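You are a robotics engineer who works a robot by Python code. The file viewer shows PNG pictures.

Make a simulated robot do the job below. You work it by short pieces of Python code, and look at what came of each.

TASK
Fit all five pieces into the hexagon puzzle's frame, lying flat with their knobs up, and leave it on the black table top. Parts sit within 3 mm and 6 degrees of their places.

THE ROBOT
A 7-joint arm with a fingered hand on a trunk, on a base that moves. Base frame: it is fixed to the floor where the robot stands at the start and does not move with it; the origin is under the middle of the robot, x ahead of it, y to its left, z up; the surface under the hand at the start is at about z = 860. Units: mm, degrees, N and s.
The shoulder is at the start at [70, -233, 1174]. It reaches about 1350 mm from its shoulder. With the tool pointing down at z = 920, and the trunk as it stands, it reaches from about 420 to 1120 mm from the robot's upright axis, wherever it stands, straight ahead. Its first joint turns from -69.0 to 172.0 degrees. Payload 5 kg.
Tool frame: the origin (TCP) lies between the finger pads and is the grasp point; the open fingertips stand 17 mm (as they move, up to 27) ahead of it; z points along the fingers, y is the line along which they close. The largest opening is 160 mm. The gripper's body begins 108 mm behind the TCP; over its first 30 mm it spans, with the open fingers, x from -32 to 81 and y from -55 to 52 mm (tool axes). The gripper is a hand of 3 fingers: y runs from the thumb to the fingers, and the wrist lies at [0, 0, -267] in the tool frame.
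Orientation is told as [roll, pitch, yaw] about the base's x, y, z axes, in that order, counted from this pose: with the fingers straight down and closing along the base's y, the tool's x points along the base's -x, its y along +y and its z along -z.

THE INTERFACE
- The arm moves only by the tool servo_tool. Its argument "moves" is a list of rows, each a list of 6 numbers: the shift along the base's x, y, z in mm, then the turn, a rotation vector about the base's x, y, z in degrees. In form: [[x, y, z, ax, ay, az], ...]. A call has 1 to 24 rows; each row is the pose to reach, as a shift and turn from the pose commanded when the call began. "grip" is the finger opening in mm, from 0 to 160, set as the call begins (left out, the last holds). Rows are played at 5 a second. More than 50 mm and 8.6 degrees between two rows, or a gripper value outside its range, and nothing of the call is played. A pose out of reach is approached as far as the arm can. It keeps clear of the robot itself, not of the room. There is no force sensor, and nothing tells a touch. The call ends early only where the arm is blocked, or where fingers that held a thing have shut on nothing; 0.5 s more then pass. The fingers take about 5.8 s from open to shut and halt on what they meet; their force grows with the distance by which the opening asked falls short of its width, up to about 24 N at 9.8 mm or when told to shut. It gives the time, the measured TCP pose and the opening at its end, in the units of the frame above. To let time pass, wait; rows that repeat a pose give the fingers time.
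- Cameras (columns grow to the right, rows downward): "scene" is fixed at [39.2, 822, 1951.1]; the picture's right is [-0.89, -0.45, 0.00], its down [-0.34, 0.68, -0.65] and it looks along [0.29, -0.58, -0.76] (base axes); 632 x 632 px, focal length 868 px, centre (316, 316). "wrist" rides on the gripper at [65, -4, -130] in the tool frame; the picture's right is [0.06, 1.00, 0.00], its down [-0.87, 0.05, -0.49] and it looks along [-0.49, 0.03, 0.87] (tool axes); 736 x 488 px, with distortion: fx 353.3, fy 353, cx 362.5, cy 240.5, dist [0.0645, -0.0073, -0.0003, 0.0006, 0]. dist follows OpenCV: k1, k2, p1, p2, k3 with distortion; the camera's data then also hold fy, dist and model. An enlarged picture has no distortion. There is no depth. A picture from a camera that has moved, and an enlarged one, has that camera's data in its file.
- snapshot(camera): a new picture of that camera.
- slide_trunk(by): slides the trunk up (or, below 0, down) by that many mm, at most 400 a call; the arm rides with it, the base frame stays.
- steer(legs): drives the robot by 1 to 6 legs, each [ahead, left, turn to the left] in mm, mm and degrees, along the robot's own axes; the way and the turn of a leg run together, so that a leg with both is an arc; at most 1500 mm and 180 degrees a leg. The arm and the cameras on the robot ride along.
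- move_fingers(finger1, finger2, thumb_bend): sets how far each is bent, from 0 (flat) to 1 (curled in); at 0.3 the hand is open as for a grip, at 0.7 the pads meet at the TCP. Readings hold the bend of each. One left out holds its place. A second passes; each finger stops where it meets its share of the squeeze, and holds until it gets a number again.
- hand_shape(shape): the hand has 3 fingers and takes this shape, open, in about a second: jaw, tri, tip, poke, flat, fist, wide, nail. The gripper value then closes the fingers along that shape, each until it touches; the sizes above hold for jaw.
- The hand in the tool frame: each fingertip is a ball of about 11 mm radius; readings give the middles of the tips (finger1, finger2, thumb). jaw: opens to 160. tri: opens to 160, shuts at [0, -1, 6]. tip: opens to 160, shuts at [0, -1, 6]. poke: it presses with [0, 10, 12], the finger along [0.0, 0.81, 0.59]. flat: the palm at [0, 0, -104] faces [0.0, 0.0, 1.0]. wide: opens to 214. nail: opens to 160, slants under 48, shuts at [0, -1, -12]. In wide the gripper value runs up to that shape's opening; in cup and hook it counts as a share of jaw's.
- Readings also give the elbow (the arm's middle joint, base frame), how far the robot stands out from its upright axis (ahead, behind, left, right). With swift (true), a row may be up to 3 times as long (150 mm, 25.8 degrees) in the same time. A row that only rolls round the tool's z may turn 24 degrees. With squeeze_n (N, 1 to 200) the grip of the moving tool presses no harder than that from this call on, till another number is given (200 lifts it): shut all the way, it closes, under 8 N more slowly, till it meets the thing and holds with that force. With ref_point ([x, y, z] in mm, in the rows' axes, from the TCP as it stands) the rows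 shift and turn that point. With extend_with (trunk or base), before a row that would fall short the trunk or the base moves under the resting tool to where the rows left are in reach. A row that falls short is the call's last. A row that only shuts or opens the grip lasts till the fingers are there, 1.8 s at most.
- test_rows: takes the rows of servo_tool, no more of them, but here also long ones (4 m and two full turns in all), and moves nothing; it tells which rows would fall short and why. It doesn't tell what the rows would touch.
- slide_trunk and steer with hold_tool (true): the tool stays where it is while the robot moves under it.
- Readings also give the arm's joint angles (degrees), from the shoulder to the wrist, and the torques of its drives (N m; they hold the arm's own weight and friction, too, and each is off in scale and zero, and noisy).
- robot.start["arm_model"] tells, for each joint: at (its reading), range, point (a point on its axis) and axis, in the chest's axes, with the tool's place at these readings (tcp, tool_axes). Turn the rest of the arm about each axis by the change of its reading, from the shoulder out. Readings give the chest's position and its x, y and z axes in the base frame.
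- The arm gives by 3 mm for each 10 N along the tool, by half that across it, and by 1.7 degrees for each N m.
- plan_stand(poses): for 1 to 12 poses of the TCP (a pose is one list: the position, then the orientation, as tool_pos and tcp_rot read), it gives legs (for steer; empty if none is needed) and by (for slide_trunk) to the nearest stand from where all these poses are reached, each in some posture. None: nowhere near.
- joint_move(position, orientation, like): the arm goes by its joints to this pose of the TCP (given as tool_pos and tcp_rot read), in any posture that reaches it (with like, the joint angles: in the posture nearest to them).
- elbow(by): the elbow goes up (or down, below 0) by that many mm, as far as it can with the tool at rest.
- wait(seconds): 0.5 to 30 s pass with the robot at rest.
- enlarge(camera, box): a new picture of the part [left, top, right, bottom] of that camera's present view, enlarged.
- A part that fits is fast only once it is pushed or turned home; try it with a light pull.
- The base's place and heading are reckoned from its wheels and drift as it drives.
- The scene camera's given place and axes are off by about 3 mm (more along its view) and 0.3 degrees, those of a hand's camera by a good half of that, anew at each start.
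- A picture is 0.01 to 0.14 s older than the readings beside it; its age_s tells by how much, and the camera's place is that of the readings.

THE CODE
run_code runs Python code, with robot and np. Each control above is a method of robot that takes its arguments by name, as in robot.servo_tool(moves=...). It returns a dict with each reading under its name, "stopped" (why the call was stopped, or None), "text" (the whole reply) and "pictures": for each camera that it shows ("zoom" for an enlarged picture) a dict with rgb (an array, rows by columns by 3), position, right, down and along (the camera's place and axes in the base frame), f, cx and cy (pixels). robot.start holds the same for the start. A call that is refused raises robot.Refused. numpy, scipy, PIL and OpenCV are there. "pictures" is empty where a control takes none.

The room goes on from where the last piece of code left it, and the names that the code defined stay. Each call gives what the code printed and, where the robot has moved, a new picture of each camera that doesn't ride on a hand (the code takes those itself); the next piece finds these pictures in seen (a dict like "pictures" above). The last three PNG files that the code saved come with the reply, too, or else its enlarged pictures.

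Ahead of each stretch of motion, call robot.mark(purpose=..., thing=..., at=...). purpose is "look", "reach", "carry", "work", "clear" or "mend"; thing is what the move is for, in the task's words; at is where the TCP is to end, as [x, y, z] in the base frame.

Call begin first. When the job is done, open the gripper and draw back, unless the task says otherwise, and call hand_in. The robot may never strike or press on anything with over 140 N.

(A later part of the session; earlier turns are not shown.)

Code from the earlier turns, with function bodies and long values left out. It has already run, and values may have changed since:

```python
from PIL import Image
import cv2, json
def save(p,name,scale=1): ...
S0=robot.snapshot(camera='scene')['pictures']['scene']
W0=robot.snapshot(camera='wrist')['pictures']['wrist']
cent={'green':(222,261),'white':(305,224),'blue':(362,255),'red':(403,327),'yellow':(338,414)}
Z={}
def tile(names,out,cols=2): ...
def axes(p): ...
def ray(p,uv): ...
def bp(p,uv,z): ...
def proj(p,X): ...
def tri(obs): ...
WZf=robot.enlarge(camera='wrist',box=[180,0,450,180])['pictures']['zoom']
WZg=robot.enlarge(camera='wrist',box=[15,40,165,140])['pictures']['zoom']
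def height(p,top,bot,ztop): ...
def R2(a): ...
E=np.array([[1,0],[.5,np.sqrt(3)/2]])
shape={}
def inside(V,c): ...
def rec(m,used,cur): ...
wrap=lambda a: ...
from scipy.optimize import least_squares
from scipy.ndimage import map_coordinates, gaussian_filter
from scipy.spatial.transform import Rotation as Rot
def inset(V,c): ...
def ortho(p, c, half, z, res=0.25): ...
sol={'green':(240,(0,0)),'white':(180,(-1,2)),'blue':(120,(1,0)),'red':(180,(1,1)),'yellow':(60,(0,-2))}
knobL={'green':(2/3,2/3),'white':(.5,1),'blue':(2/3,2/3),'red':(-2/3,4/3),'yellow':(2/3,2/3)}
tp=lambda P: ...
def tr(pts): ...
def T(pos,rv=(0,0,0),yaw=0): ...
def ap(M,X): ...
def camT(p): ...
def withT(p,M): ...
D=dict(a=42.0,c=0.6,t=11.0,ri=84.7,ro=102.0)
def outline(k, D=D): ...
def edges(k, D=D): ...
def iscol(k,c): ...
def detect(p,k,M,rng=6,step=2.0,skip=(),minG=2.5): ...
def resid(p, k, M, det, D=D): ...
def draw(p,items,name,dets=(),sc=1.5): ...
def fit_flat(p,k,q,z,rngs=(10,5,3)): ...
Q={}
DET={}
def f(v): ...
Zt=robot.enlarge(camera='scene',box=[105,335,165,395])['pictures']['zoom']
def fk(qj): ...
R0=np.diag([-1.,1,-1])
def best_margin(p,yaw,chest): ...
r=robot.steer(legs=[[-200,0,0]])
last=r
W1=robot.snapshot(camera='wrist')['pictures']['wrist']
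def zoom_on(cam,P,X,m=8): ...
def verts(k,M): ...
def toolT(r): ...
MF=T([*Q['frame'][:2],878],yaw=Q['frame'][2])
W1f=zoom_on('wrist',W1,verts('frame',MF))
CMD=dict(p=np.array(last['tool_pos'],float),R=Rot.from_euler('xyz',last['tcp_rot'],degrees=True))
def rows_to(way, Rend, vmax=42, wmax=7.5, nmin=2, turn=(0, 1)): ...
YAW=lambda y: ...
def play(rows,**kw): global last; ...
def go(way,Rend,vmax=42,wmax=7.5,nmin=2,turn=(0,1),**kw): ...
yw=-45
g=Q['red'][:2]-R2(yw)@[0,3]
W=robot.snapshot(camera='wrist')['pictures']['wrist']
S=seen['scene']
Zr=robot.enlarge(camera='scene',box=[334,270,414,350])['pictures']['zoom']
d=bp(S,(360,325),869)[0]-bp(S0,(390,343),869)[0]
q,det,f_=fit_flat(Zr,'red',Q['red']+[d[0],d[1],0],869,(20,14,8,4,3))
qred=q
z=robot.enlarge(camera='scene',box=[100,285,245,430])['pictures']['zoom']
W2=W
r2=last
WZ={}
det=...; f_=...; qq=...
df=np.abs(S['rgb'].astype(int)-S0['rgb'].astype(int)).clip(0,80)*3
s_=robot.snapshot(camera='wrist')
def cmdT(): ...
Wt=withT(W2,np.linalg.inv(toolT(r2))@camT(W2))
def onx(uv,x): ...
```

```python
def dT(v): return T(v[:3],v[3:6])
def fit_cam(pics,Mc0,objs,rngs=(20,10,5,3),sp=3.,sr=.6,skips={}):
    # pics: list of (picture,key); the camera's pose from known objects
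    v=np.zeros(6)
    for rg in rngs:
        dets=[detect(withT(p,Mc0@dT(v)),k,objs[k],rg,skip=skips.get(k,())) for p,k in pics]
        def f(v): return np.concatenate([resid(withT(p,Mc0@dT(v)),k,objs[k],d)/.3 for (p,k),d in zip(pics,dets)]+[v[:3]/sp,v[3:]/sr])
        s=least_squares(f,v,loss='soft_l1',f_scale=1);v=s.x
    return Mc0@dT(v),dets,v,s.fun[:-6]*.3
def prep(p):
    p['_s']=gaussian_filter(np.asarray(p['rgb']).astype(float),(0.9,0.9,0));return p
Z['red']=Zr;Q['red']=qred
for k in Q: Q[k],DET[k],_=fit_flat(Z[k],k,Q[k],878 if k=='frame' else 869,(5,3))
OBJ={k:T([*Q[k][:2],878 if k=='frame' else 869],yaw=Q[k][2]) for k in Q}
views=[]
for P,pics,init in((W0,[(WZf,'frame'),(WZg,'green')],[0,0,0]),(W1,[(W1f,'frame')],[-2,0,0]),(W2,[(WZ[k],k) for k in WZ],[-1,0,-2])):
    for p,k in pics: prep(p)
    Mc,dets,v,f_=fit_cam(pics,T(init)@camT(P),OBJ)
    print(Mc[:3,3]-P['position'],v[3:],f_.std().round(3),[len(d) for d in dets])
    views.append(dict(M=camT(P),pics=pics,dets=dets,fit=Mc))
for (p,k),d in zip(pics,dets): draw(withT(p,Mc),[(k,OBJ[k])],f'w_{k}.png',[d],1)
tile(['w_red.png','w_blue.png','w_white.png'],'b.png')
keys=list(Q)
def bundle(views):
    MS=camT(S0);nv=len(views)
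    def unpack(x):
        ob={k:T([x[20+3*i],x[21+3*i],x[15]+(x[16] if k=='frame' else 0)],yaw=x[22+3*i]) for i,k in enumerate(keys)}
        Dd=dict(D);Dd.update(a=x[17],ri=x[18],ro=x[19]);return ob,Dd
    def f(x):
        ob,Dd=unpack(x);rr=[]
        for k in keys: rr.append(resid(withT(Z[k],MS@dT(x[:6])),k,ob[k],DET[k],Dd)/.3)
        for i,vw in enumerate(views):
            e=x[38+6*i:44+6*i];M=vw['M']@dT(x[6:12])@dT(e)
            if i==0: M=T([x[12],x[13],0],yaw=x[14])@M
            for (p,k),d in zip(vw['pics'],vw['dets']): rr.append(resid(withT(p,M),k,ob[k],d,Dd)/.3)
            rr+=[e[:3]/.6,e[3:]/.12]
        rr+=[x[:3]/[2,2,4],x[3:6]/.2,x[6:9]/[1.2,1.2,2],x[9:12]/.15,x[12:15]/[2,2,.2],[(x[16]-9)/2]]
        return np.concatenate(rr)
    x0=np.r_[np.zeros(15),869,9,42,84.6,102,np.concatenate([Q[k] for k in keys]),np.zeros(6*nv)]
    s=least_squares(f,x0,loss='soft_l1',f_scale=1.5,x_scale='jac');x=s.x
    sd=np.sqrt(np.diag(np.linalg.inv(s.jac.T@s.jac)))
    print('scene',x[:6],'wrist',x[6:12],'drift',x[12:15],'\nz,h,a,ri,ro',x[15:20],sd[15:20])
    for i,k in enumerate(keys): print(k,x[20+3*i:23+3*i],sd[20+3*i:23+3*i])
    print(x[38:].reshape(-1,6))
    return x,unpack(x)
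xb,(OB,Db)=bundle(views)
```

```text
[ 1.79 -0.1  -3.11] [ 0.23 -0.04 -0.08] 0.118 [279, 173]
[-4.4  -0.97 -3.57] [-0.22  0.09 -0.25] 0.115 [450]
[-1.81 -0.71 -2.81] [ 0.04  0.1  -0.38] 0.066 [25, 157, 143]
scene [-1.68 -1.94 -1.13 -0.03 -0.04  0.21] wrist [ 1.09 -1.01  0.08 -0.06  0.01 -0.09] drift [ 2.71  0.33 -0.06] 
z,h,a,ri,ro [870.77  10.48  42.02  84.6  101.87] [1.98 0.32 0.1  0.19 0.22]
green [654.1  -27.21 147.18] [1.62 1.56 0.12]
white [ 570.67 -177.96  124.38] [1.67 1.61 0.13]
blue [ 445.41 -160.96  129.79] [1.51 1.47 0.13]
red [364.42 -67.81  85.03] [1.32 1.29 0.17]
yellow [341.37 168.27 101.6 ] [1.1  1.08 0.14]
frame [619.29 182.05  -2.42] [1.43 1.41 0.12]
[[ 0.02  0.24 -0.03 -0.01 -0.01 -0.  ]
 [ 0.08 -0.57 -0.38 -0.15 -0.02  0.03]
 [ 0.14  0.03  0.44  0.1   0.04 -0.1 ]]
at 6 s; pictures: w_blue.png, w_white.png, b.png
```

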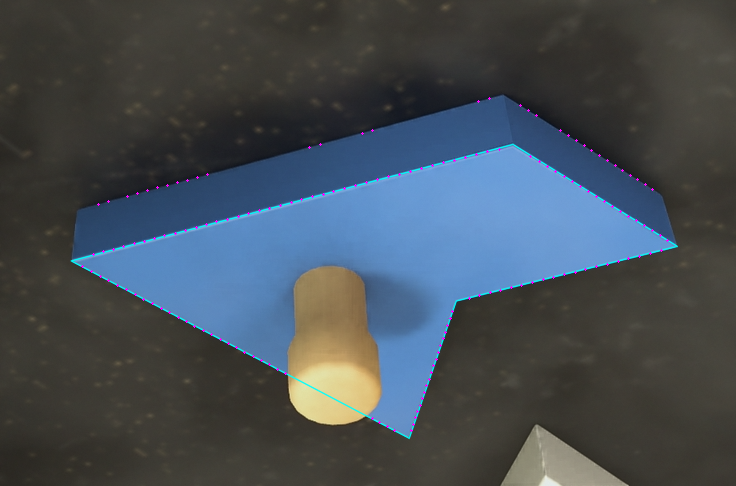

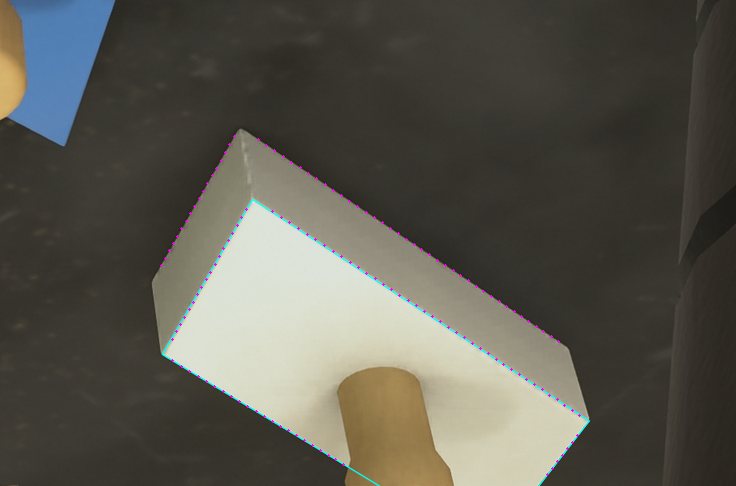

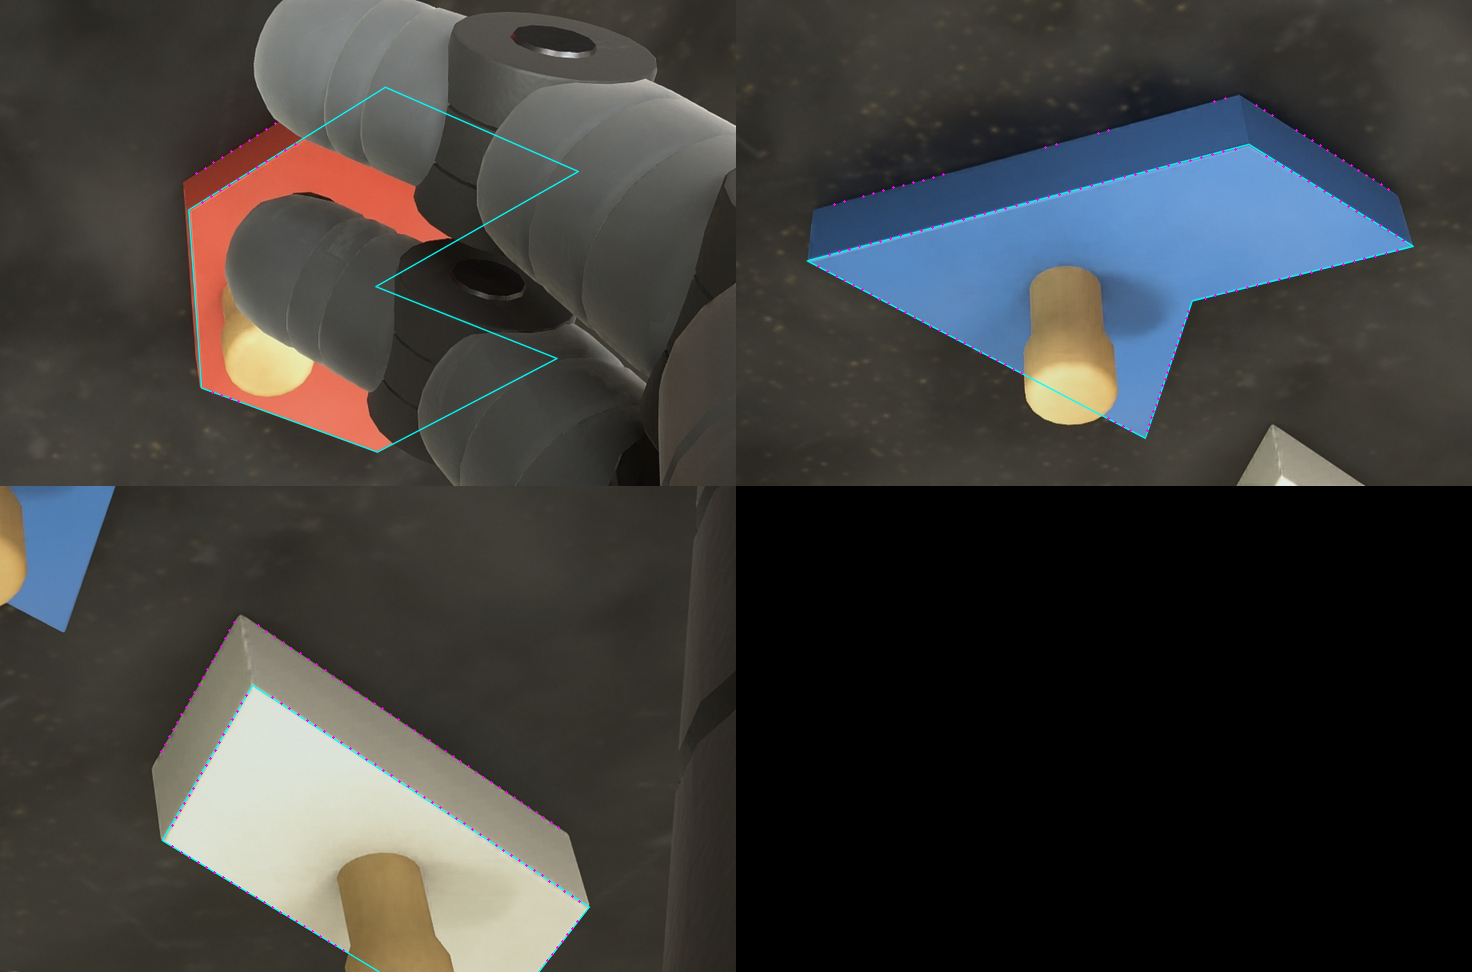

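```python
MSc=camT(S0)@dT(xb[:6]);Mw=camT(W2)@dT(xb[6:12])@dT(xb[-6:])
def circ(im,p,C,rad,sc,colr=(0,255,255)):
    v=C-np.array(p['position']);v/=np.linalg.norm(v);a=np.cross(v,[0.3,1,0.1]);a/=np.linalg.norm(a);b=np.cross(v,a)
    t=np.linspace(0,2*np.pi,60)[:,None];uv=(proj(p,C+rad*(a*np.cos(t)+b*np.sin(t)))+.5)*sc-.5
    cv2.polylines(im,[np.round(uv*16).astype(np.int32)],False,colr,1,cv2.LINE_AA,4)
def ring(im,p,M,z,rad,sc,colr=(0,255,255)):
    t=np.linspace(0,2*np.pi,60);uv=(proj(p,ap(M,np.c_[rad*np.cos(t),rad*np.sin(t),0*t+z]))+.5)*sc-.5
    cv2.polylines(im,[np.round(uv*16).astype(np.int32)],False,colr,1,cv2.LINE_AA,4)
big=lambda p,sc:cv2.resize(np.asarray(p['rgb']).astype(np.uint8),None,fx=sc,fy=sc,interpolation=cv2.INTER_CUBIC)
Mt=toolT(r2);Mt[:3,3]=(Mt[:3,3]+CMD['p'])/2
tips=ap(Mt,np.array(r2['fingertips']))
zs=withT(robot.enlarge(camera='scene',box=[378,250,458,330])['pictures']['zoom'],MSc)
zw=withT(robot.enlarge(camera='wrist',box=[250,140,490,300])['pictures']['zoom'],Mw)
for p,nm in((zs,'a.png'),(zw,'b.png')):
    im=big(p,1.7)
    for c in tips: circ(im,p,c,11,1.7)
    Image.fromarray(im).save(nm)
zk=withT(robot.enlarge(camera='wrist',box=[340,375,430,435])['pictures']['zoom'],Mw)
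im=big(zk,1.7)
for z,rad in((0,6.5),(11,6.5),(14,8),(21,8),(23,6)): ring(im,zk,OB['blue'],z,rad,1.7)
Image.fromarray(im).save('c.png')
```

```text
at 6 s; pictures: a.png, b.png, c.png
```

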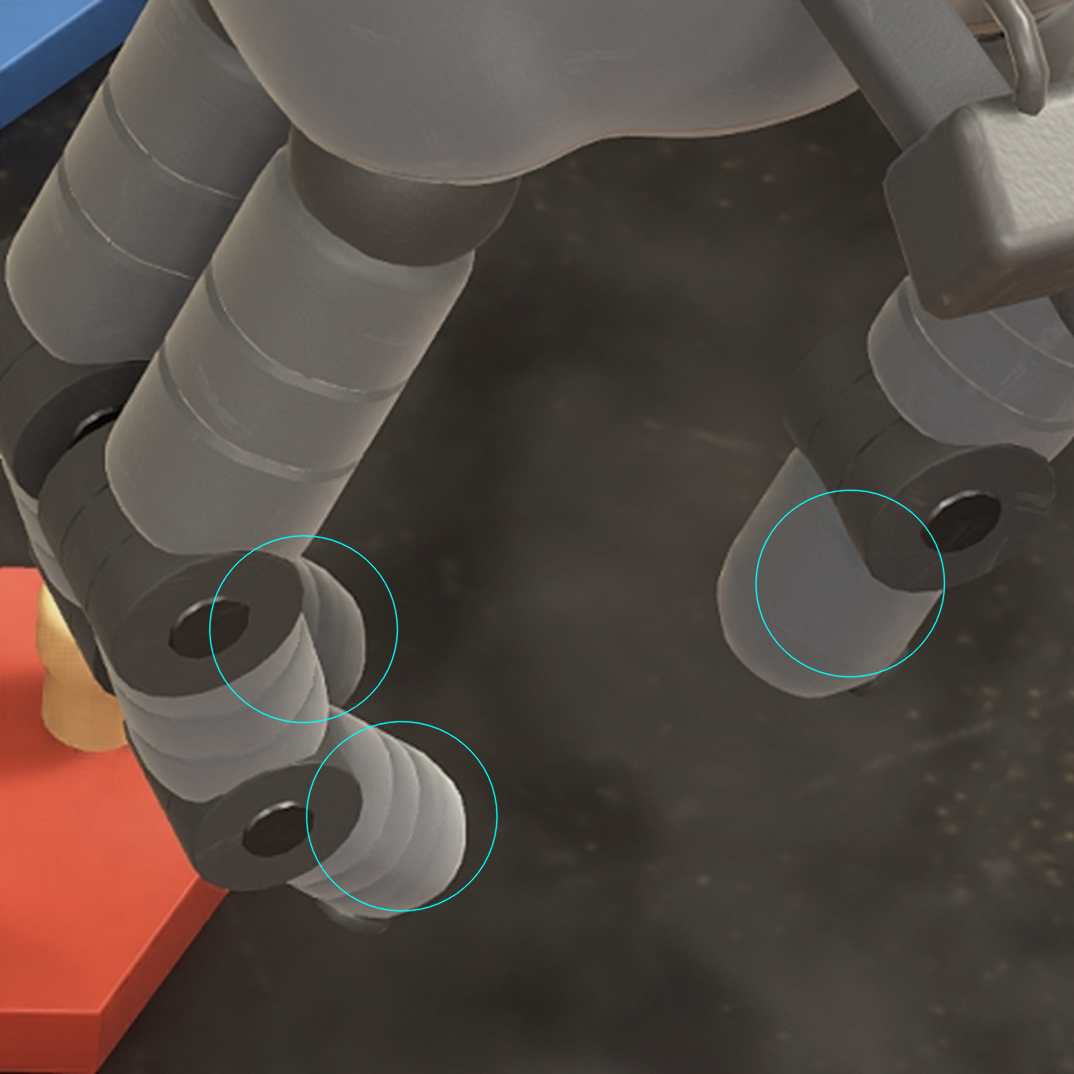

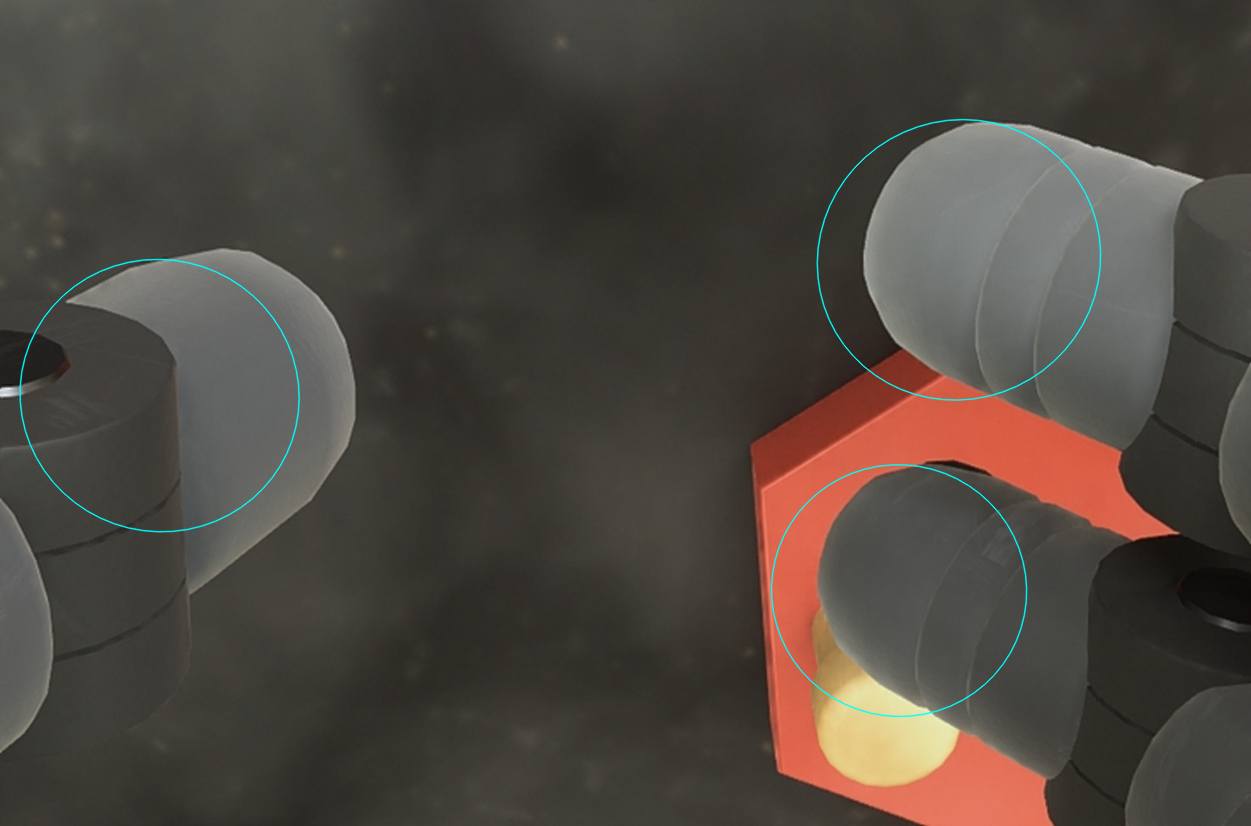

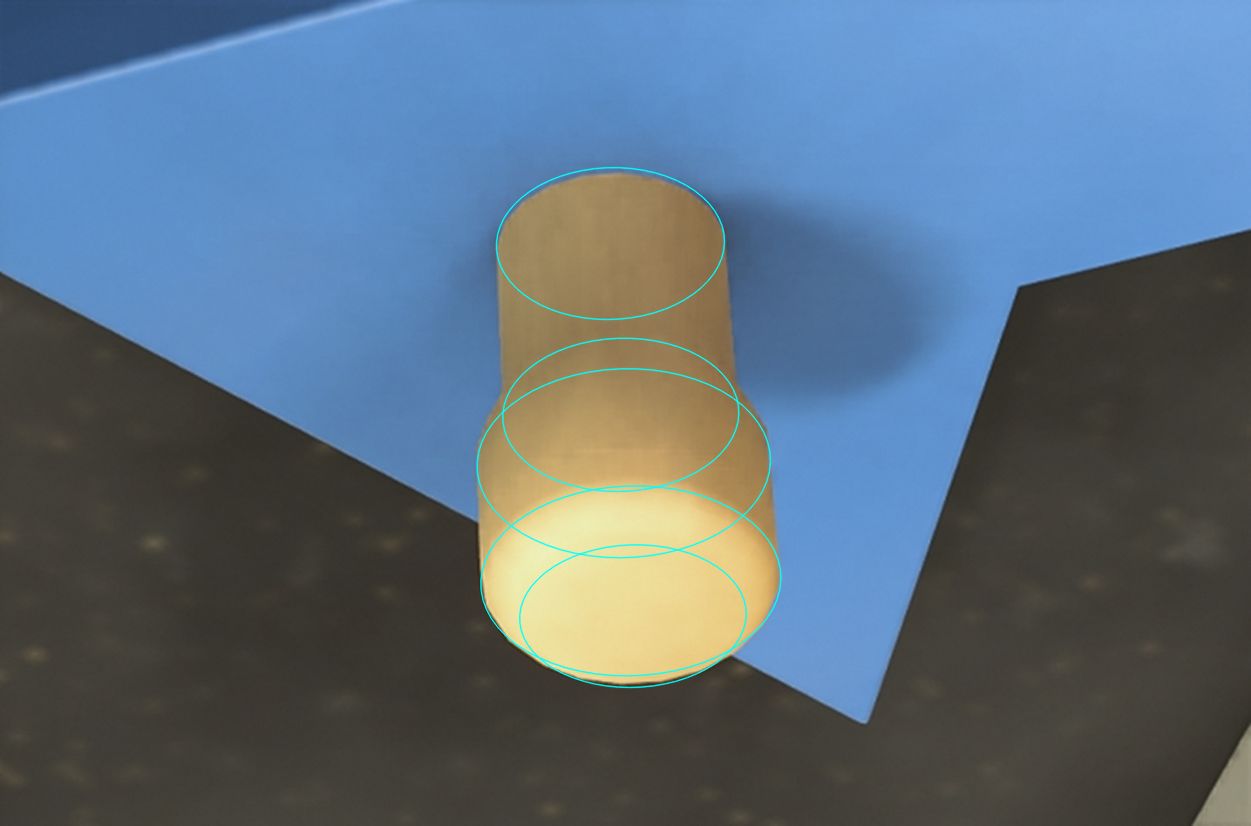

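```python
sil=[(zs,2,[(718,595),(724,630),(745,667),(775,688),(810,697)]),(zs,0,[(465,830),(462,795),(445,768),(455,870),(432,897),(400,914)]),(zs,1,[(365,650),(360,615),(340,582),(355,690)]),
(zw,2,[(225,249),(270,260),(320,295),(348,350),(355,400),(345,450)]),(zw,0,[(864,260),(875,205),(910,153),(965,125),(875,305),(905,348)]),(zw,1,[(818,580),(828,535),(860,490),(900,467),(828,620),(860,665)])]
def f(v):
    tp_=ap(Mt,np.array(r2['fingertips'])+v[:3]);rr=[]
    for p,i,uv in sil:
        d=ray(p,(np.array(uv)+.5)/1.7-.5);rr.append(np.linalg.norm(np.cross(d,tp_[i]-p['position']),axis=1)-(v[4] if i==2 else v[3]))
    return np.concatenate(rr)
s=least_squares(f,[0,0,0,11,11]);print(s.x,s.fun.std())
Mt2=Mt@T(s.x[:3])          # true tool in the measured world
X_tc=np.linalg.inv(Mt2)@Mw  # camera in tool
print(X_tc)
OFF=CMD['p']-Mt2[:3,3];print('command = world +',OFF)
D.update(a=Db['a'],ri=Db['ri'],ro=Db['ro'])
ZP=xb[15];ZF=xb[15]+xb[16]
Ztc=withT(Zt,MSc);u=lambda x,y:((x+.5)/1.5-.5,(y+.5)/1.5-.5)
print('rail',height(Ztc,u(86,694),u(102,755),ZF),'all',height(Ztc,u(86,694),u(120,820),ZF),'fixed',height(Ztc,u(640,428),u(658,496),ZF+2))
```

```text
[ 0.47  3.73  0.65 10.62 11.86] 0.25636131649330895
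[[   0.06   -0.87   -0.49   66.  ]
 [   1.      0.06    0.03   -5.45]
 [   0.     -0.49    0.87 -129.84]
 [   0.      0.      0.      1.  ]]
command = world + [-1.56 -3.07  0.8 ]
rail (np.float64(-9.899999999999999), np.float64(1.936944916069744)) all (np.float64(-20.599999999999998), np.float64(3.396046406359263)) fixed (np.float64(-11.099999999999998), np.float64(0.4963509234382702))
at 6 s; pictures: none, as the robot has not moved
```

```python
KY=3.8;GH=23.0
yw=-45
K=OB['red'][:3,3]
g=K+OFF+np.r_[-R2(yw)@[0,KY],GH]
robot.mark(purpose='reach',thing='red piece',at=g.round(1).tolist())
rows=rows_to([[g[0],g[1],932],[g[0],g[1],915],g],YAW(yw),vmax=22)
print(np.array(rows)[:,:3]+CMD['p']-g)
play(rows)
W=prep(robot.snapshot(camera='wrist')['pictures']['wrist'])
def worldTool():
    M=cmdT();M[:3,3]-=OFF;return M
zw=prep(robot.enlarge(camera='wrist',box=[230,110,560,330])['pictures']['zoom'])
Mc,dets,v,f_=fit_cam([(zw,'red'),(W,'blue')],worldTool()@X_tc,OB,(14,8,4,3),sp=2,sr=.3)
print(v,f_.std(),[len(d) for d in dets],'knob in tool',(X_tc@np.linalg.inv(Mc)@OB['red'])[:3,3])
draw(withT(zw,Mc),[('red',OB['red'])],'a.png',dets[:1])
```

```text
[[-54.84  13.2   35.58]
 [-42.    10.11  35.8 ]
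 [-24.44   5.88  35.51]
 [ -5.48   1.32  33.12]
 [  0.    -0.    18.34]
 [  0.    -0.     5.12]
 [  0.    -0.    -0.  ]]
7 rows; cmd [360.18 -73.57 894.57] [ -0.  -0. -45.] | is [359.4, -73.6, 894.7] [-0.1, 0.2, -44.8] gap 40.4 [[15.1, 30.7, 7.3], [-15.6, 30.5, 7.4], [0.4, -32.2, 4.9]] stopped None 
 joints [118.8, 28.6, -113.2, 130.7, -67.3, 13.6, 144.6] torq [40.16, -3.9, 12.49, -4.69, 0.03, -0.09, -0.32] out 430.8 t 7.6
[ 0.65  0.94 -0.29  0.21  0.03 -0.29] 0.09299901200402806 [69, 162] knob in tool [ 0.07  3.14 23.47]
at 8 s; pictures: scene, a.png
```

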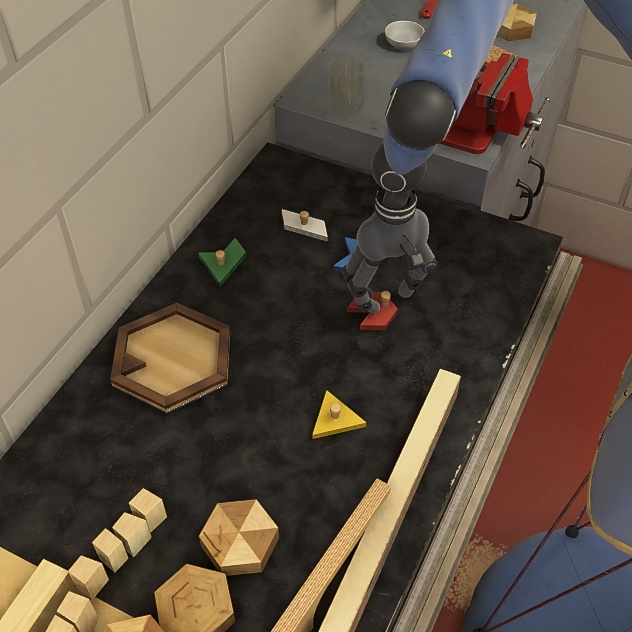

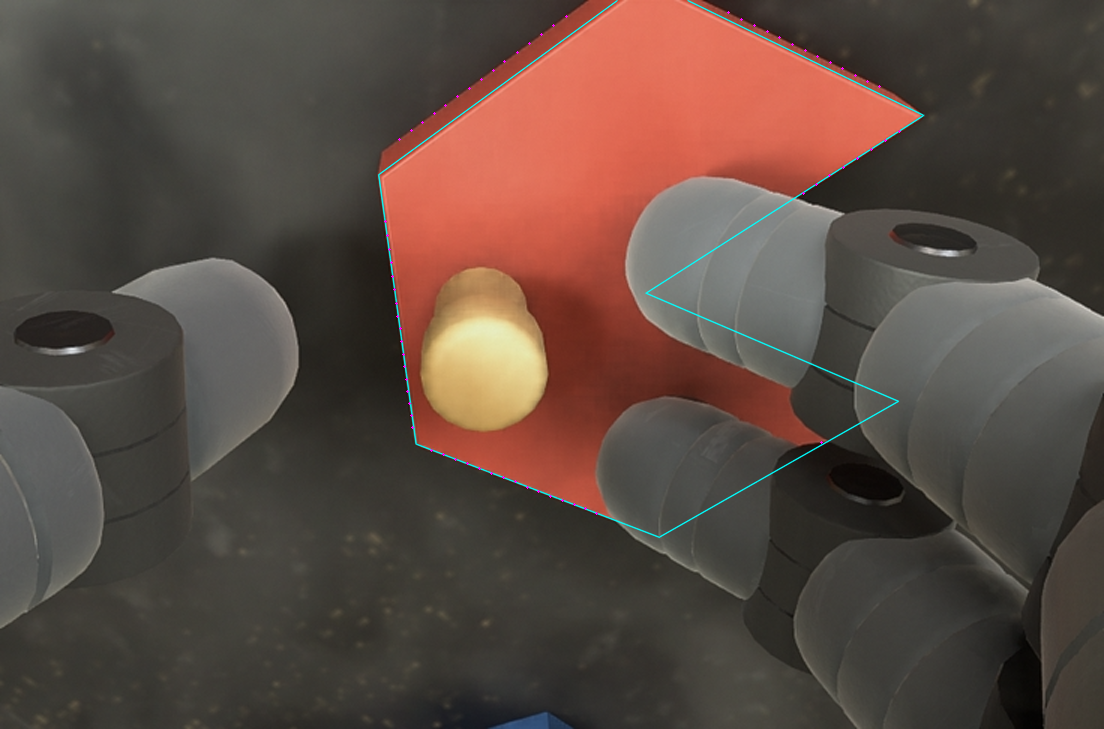

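```python
play([[0,0,0,0,0,0]],grip=0,squeeze_n=10)
def fit_obj(pics,k,M0,rngs=(14,8,4,3),sp=3.,sr=3.,skips=None):
    v=np.zeros(6)
    for rg in rngs:
        dets=[detect(p,k,M0@dT(v),rg,step=1.5,skip=(skips[i] if skips else ())) for i,p in enumerate(pics)]
        def f(v): return np.concatenate([resid(p,k,M0@dT(v),d)/.25 for p,d in zip(pics,dets)]+[v[:3]/sp,v[3:]/sr])
        s=least_squares(f,v,loss='soft_l1',f_scale=1);v=s.x
    sd=np.sqrt(np.diag(np.linalg.inv(s.jac.T@s.jac)))
    return M0@dT(v),dets,s.fun[:-6].std()*.25,sd
def pose(M): return np.r_[M[:3,3],Rot.from_matrix(M[:3,:3]).as_euler('zyx',degrees=True)[::-1]]
def szoom(c,h=42):
    u,v=proj(S0,c)[0];return withT(prep(robot.enlarge(camera='scene',box=[int(u-h),int(v-h),int(u+h),int(v+h)])['pictures']['zoom']),MSc)
zw=withT(prep(robot.enlarge(camera='wrist',box=[210,70,570,310])['pictures']['zoom']),Mc)
zs=szoom(verts('red',OB['red']).mean(0))
Mp,dets,e,sd=fit_obj([zw,zs],'red',OB['red'])
print(pose(Mp),pose(OB['red']),e,sd)
draw(zw,[('red',Mp)],'a.png',dets[:1]);draw(zs,[('red',Mp)],'b.png',dets[1:])
```

```text
1 rows; cmd [360.18 -73.57 894.57] [ -0.  -0. -45.] | is [358.4, -72.2, 893.9] [0.0, 0.2, -44.8] gap 1.3 [[15.3, 11.2, 5.6], [-14.6, 9.6, 5.3], [-0.4, -12.2, 5.4]] stopped None 
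 joints [118.7, 28.6, -113.2, 130.7, -67.2, 13.4, 144.5] torq [40.12, -4.53, 12.5, -4.53, 0.14, 0.03, -0.27] out 421.8 t 9.5
[365.65 -66.41 872.24  -0.61   0.81  86.32] [364.42 -67.81 870.77  -0.     0.    85.03] 0.24551073616615293 [0.07 0.06 0.16 0.13 0.21 0.11]
at 10 s; pictures: scene, a.png, b.png
```

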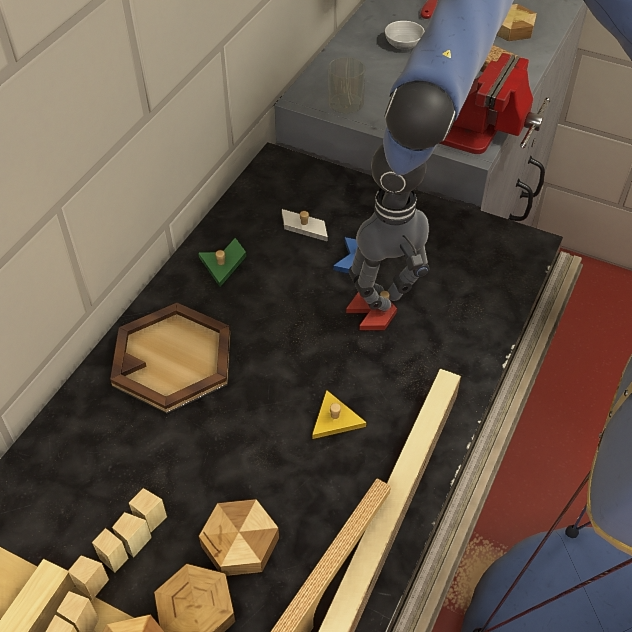

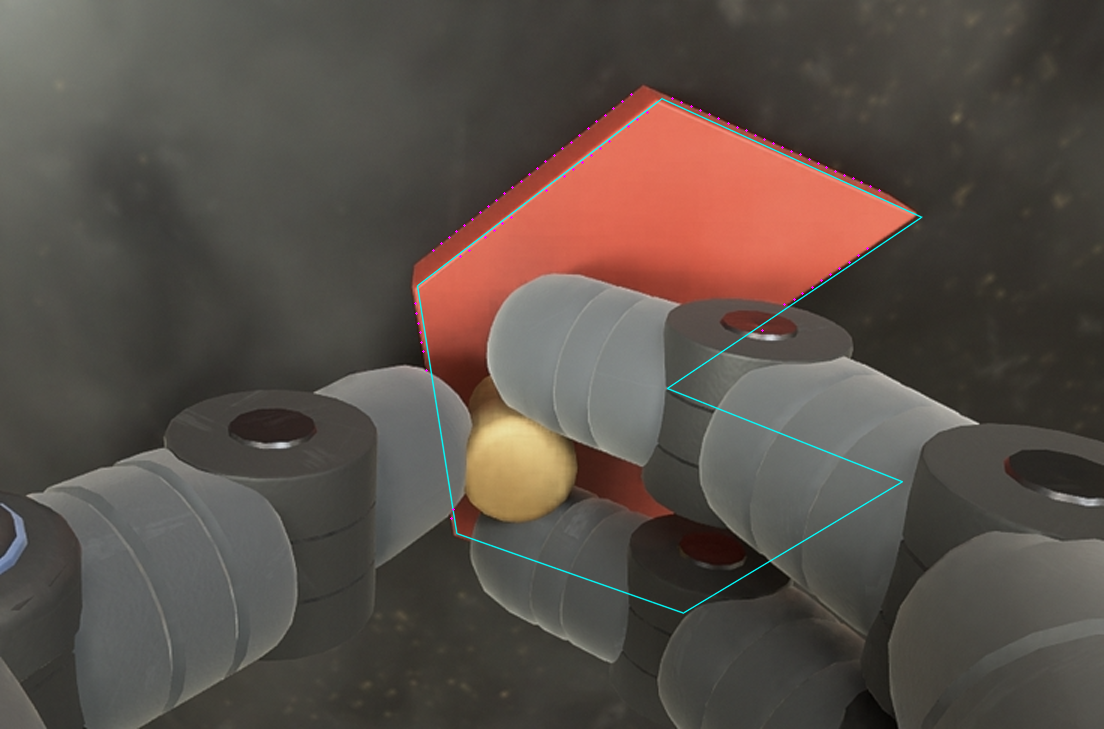

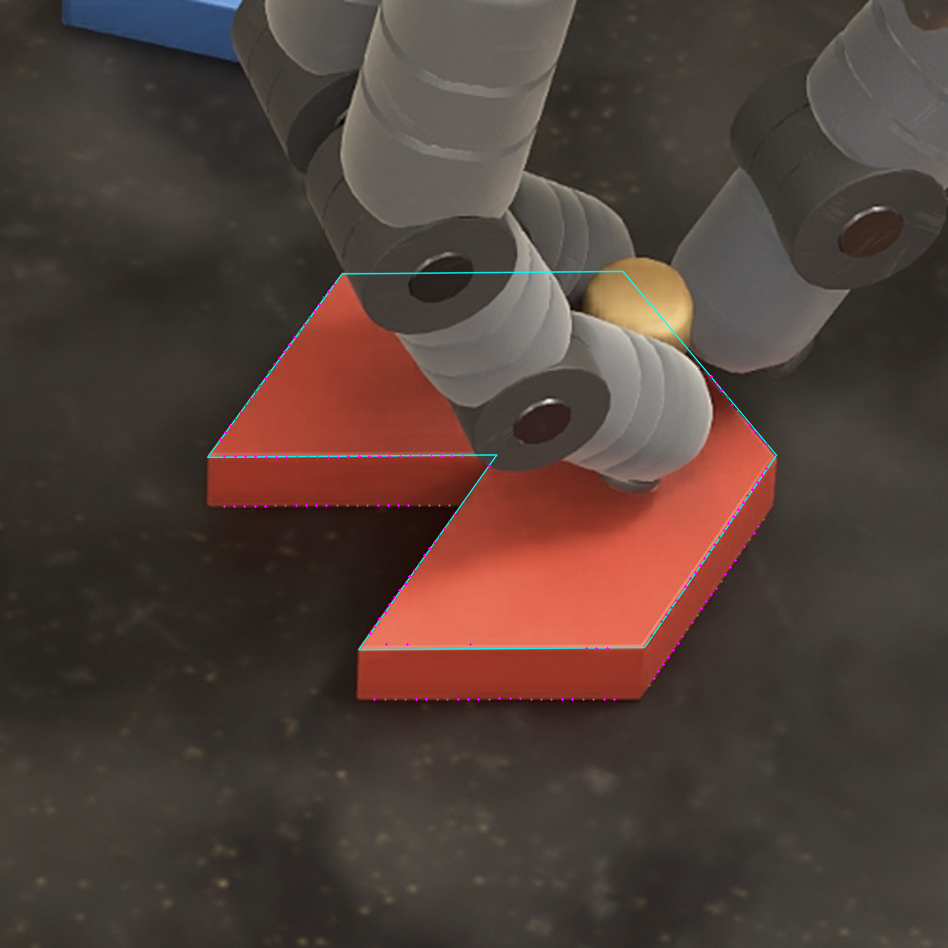

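```python
def target(k,bias=(0,0)):
    rot,t=sol[k]
    kk=(np.array(knobL[k])@E@R2(rot).T+np.array(t)@E)*D['a']
    return T([kk[0]+bias[0],kk[1]+bias[1],D['t']-10.0],yaw=rot)   # in the frame's axes
tg=OB['frame']@target('red')
robot.mark(purpose='carry',thing='red piece',at=(tg[:3,3]+OFF+[0,0,GH]).round(1).tolist())
go([CMD['p']+[0,0,40]],YAW(yw),vmax=16)
W=prep(robot.snapshot(camera='wrist')['pictures']['wrist'])
zb=prep(zoom_on('wrist',W,np.vstack([verts('blue',OB['blue']),verts('white',OB['white'])])))
Mc,dets,v,f_=fit_cam([(zb,'blue'),(zb,'white')],worldTool()@X_tc,OB,(14,8,4,3),sp=2,sr=.3);print(v,f_.std(),[len(d) for d in dets])
zw=withT(prep(robot.enlarge(camera='wrist',box=[210,70,570,310])['pictures']['zoom']),Mc)
M0=T([0,0,40])@Mp
zs=szoom(verts('red',M0).mean(0))
Mp,dets,e,sd=fit_obj([zw,zs],'red',M0)
print(pose(Mp),e,sd)
draw(zw,[('red',Mp)],'a.png',dets[:1]);draw(zs,[('red',Mp)],'b.png',dets[1:])
```

```text
4 rows; cmd [360.18 -73.57 934.57] [ -0.  -0. -45.] | is [358.6, -72.3, 934.0] [0.0, 0.2, -44.8] gap 0.2 [[15.3, 11.2, 5.6], [-14.6, 9.6, 5.3], [0.1, -10.2, 4.8]] stopped None 
 joints [122.2, 29.2, -111.5, 130.6, -68.2, 17.9, 144.4] torq [38.03, -5.01, 11.5, -6.5, -0.09, 0.05, -0.4] out 420.8 t 10.6
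[ 0.77  0.39 -0.54  0.07  0.16 -0.18] 0.05158130641032639 [176, 102]
[365.41 -66.28 912.52  -1.85   1.66  87.26] 0.17026650037419555 [0.06 0.06 0.15 0.13 0.2  0.11]
at 11 s; pictures: scene, a.png, b.png
```

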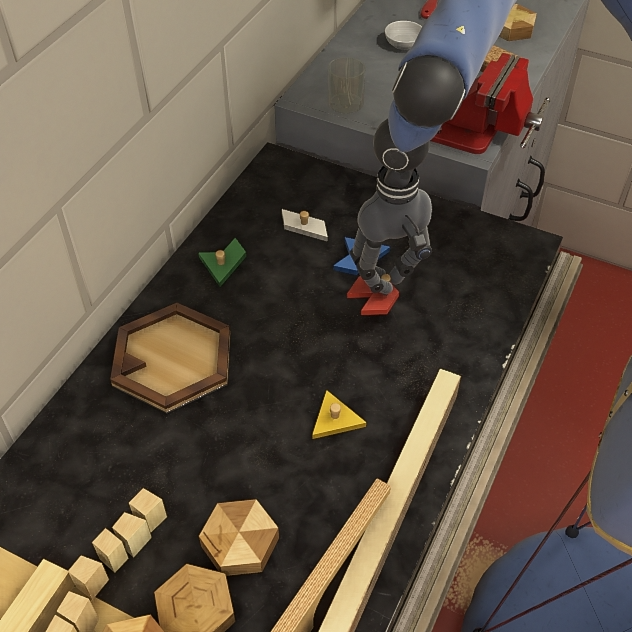

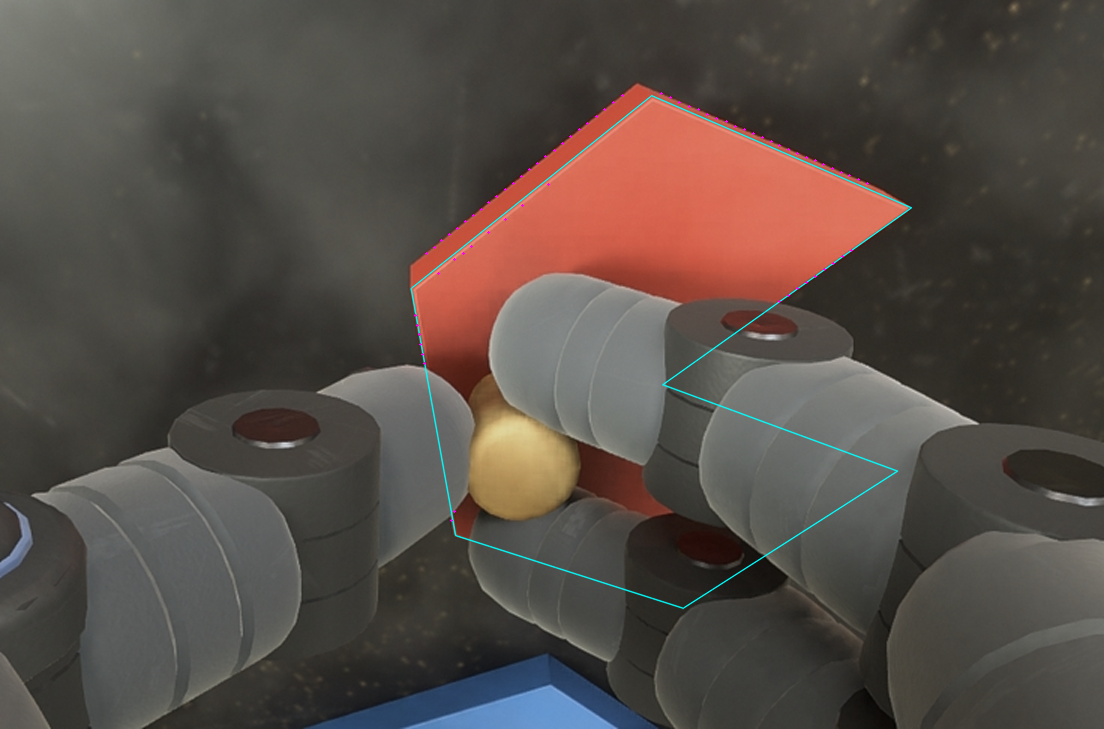

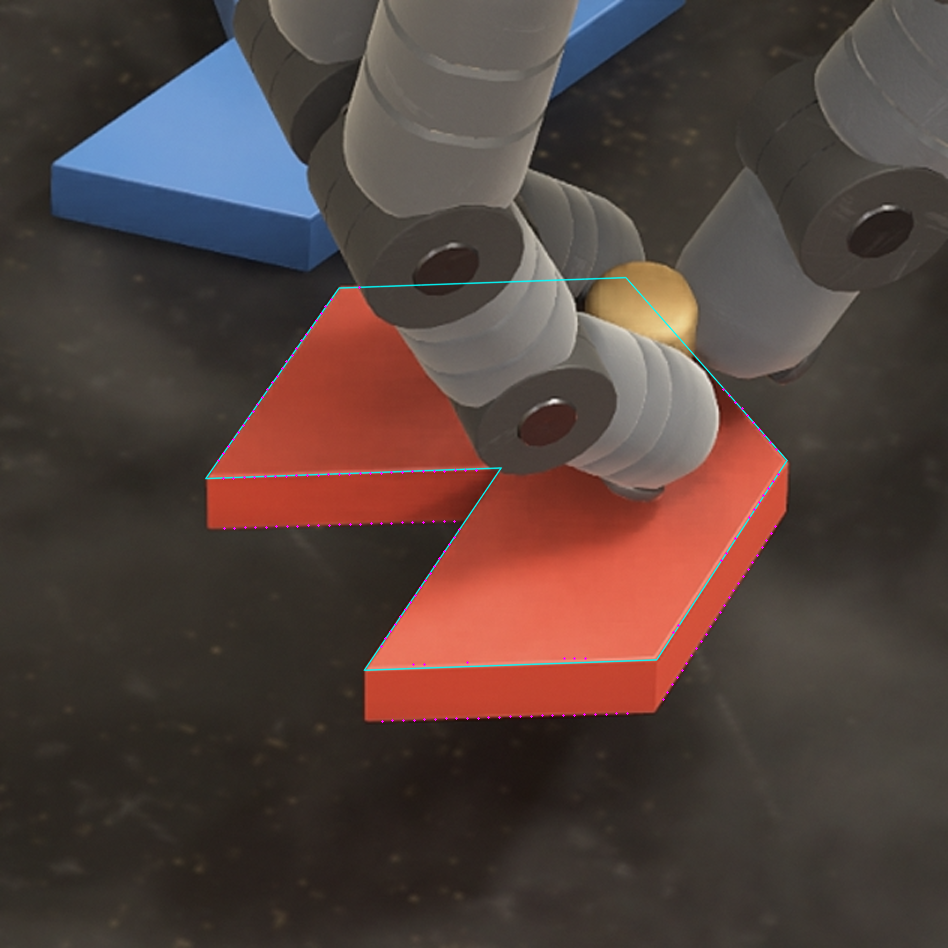

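```python
_iscol=iscol
def iscol(k,c):
    r,g,b=c[...,0]+1e-3,c[...,1]+1e-3,c[...,2]+1e-3
    if k=='red': return ((r>2.15*g)&(r>70))|((r-g>75)&(g<1.5*b))
    return _iscol(k,c)
def cmd_for(Mnow,Mgoal):
    dM=Mgoal@np.linalg.inv(Mnow);Mn=dM@worldTool()
    return Mn[:3,3]+OFF,Rot.from_matrix(dM[:3,:3])*CMD['R']
Mp,dets,e,sd=fit_obj([zw,zs],'red',Mp);print(pose(Mp),e)
INH=np.linalg.inv(Mc)@Mp   # piece in camera
p_,R_=cmd_for(Mp,T([0,0,19])@tg)
print(p_,R_.as_euler('xyz',degrees=True))
go([(CMD['p']+p_)/2+[0,0,25],p_+[-15,-10,22],p_],R_,vmax=36,wmax=7.5,turn=(0,.97))
placed=[]
def look(k,INH,show=True,rngs=(16,8,4,3)):
    global W,zw,zs,Mc,zf,MFn
    W=prep(robot.snapshot(camera='wrist')['pictures']['wrist'])
    zf=withT(prep(robot.enlarge(camera='scene',box=[106,292,236,422])['pictures']['zoom']),MSc)
    q0=pose(OB['frame'])[[0,1,5]];q,d,f_=fit_flat(zf,'frame',q0,ZF,(8,4,2))
    print('frame moved',q-q0,round(f_.std(),2),len(f_))
    Mc,dw,v,f_=fit_cam([(W,'frame')]+[(W,j) for j in placed],worldTool()@X_tc,OB,(12,6,3,2),sp=2,sr=.3,skips={j:tuple(range(len(shape[j]),20)) for j in placed})
    print('cam',v,round(f_.std(),2),[len(d) for d in dw],'off',CMD['p']-(Mc@np.linalg.inv(X_tc))[:3,3])
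    M0=Mc@INH
    zw=withT(prep(zoom_on('wrist',withT(W,Mc),verts(k,M0),25)),Mc)
    zs=szoom(verts(k,M0).mean(0))
    Mp,dets,e,sd=fit_obj([zw,zs],k,M0,rngs)
    print('piece',pose(Mp),round(e,2),sd,[len(d) for d in dets])
    tgt=OB['frame']@target(k);print('error to nominal',np.r_[Mp[:3,3]-tgt[:3,3],np.degrees(Rot.from_matrix(Mp[:3,:3]@tgt[:3,:3].T).as_rotvec())])
    if show:
        draw(withT(W,Mc),[('frame',OB['frame'])],'a.png',dw);draw(zw,[(k,Mp)],'b.png',dets[:1]);draw(zs,[(k,Mp)],'c.png',dets[1:])
    return Mp
Mp=look('red',INH)
```

```text
[365.38 -66.22 912.65  -2.14   1.75  87.14] 0.07618510019108134
[685.29 159.95 923.27] [ 2.75  0.27 45.47]
19 rows; cmd [685.29 159.96 923.27] [ 2.75  0.27 45.47] | is [684.0, 161.2, 923.9] [2.7, 0.3, 45.3] gap 0.2 [[15.3, 11.2, 5.6], [-14.6, 9.6, 5.3], [0.1, -10.2, 4.8]] stopped None 
 joints [117.6, -6.0, -129.8, 68.7, -57.1, 42.6, 32.1] torq [54.38, 8.01, 9.02, -12.18, 0.07, 0.14, -0.21] out 751.8 t 14.9
frame moved [-0.03 -0.01  0.05] 0.12 399
cam [ 1.31  0.86  0.24 -0.05  0.21  0.34] 0.2 [153] off [-0.8  -5.05  0.43]
piece [681.87 168.76 902.1    0.25  -0.44 177.47] 0.1 [0.05 0.07 0.13 0.13 0.17 0.09] [45, 201]
error to nominal [ 0.11  1.5  19.46  0.25 -0.44 -0.11]
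at 15 s; pictures: scene, a.png, b.png, c.png
```

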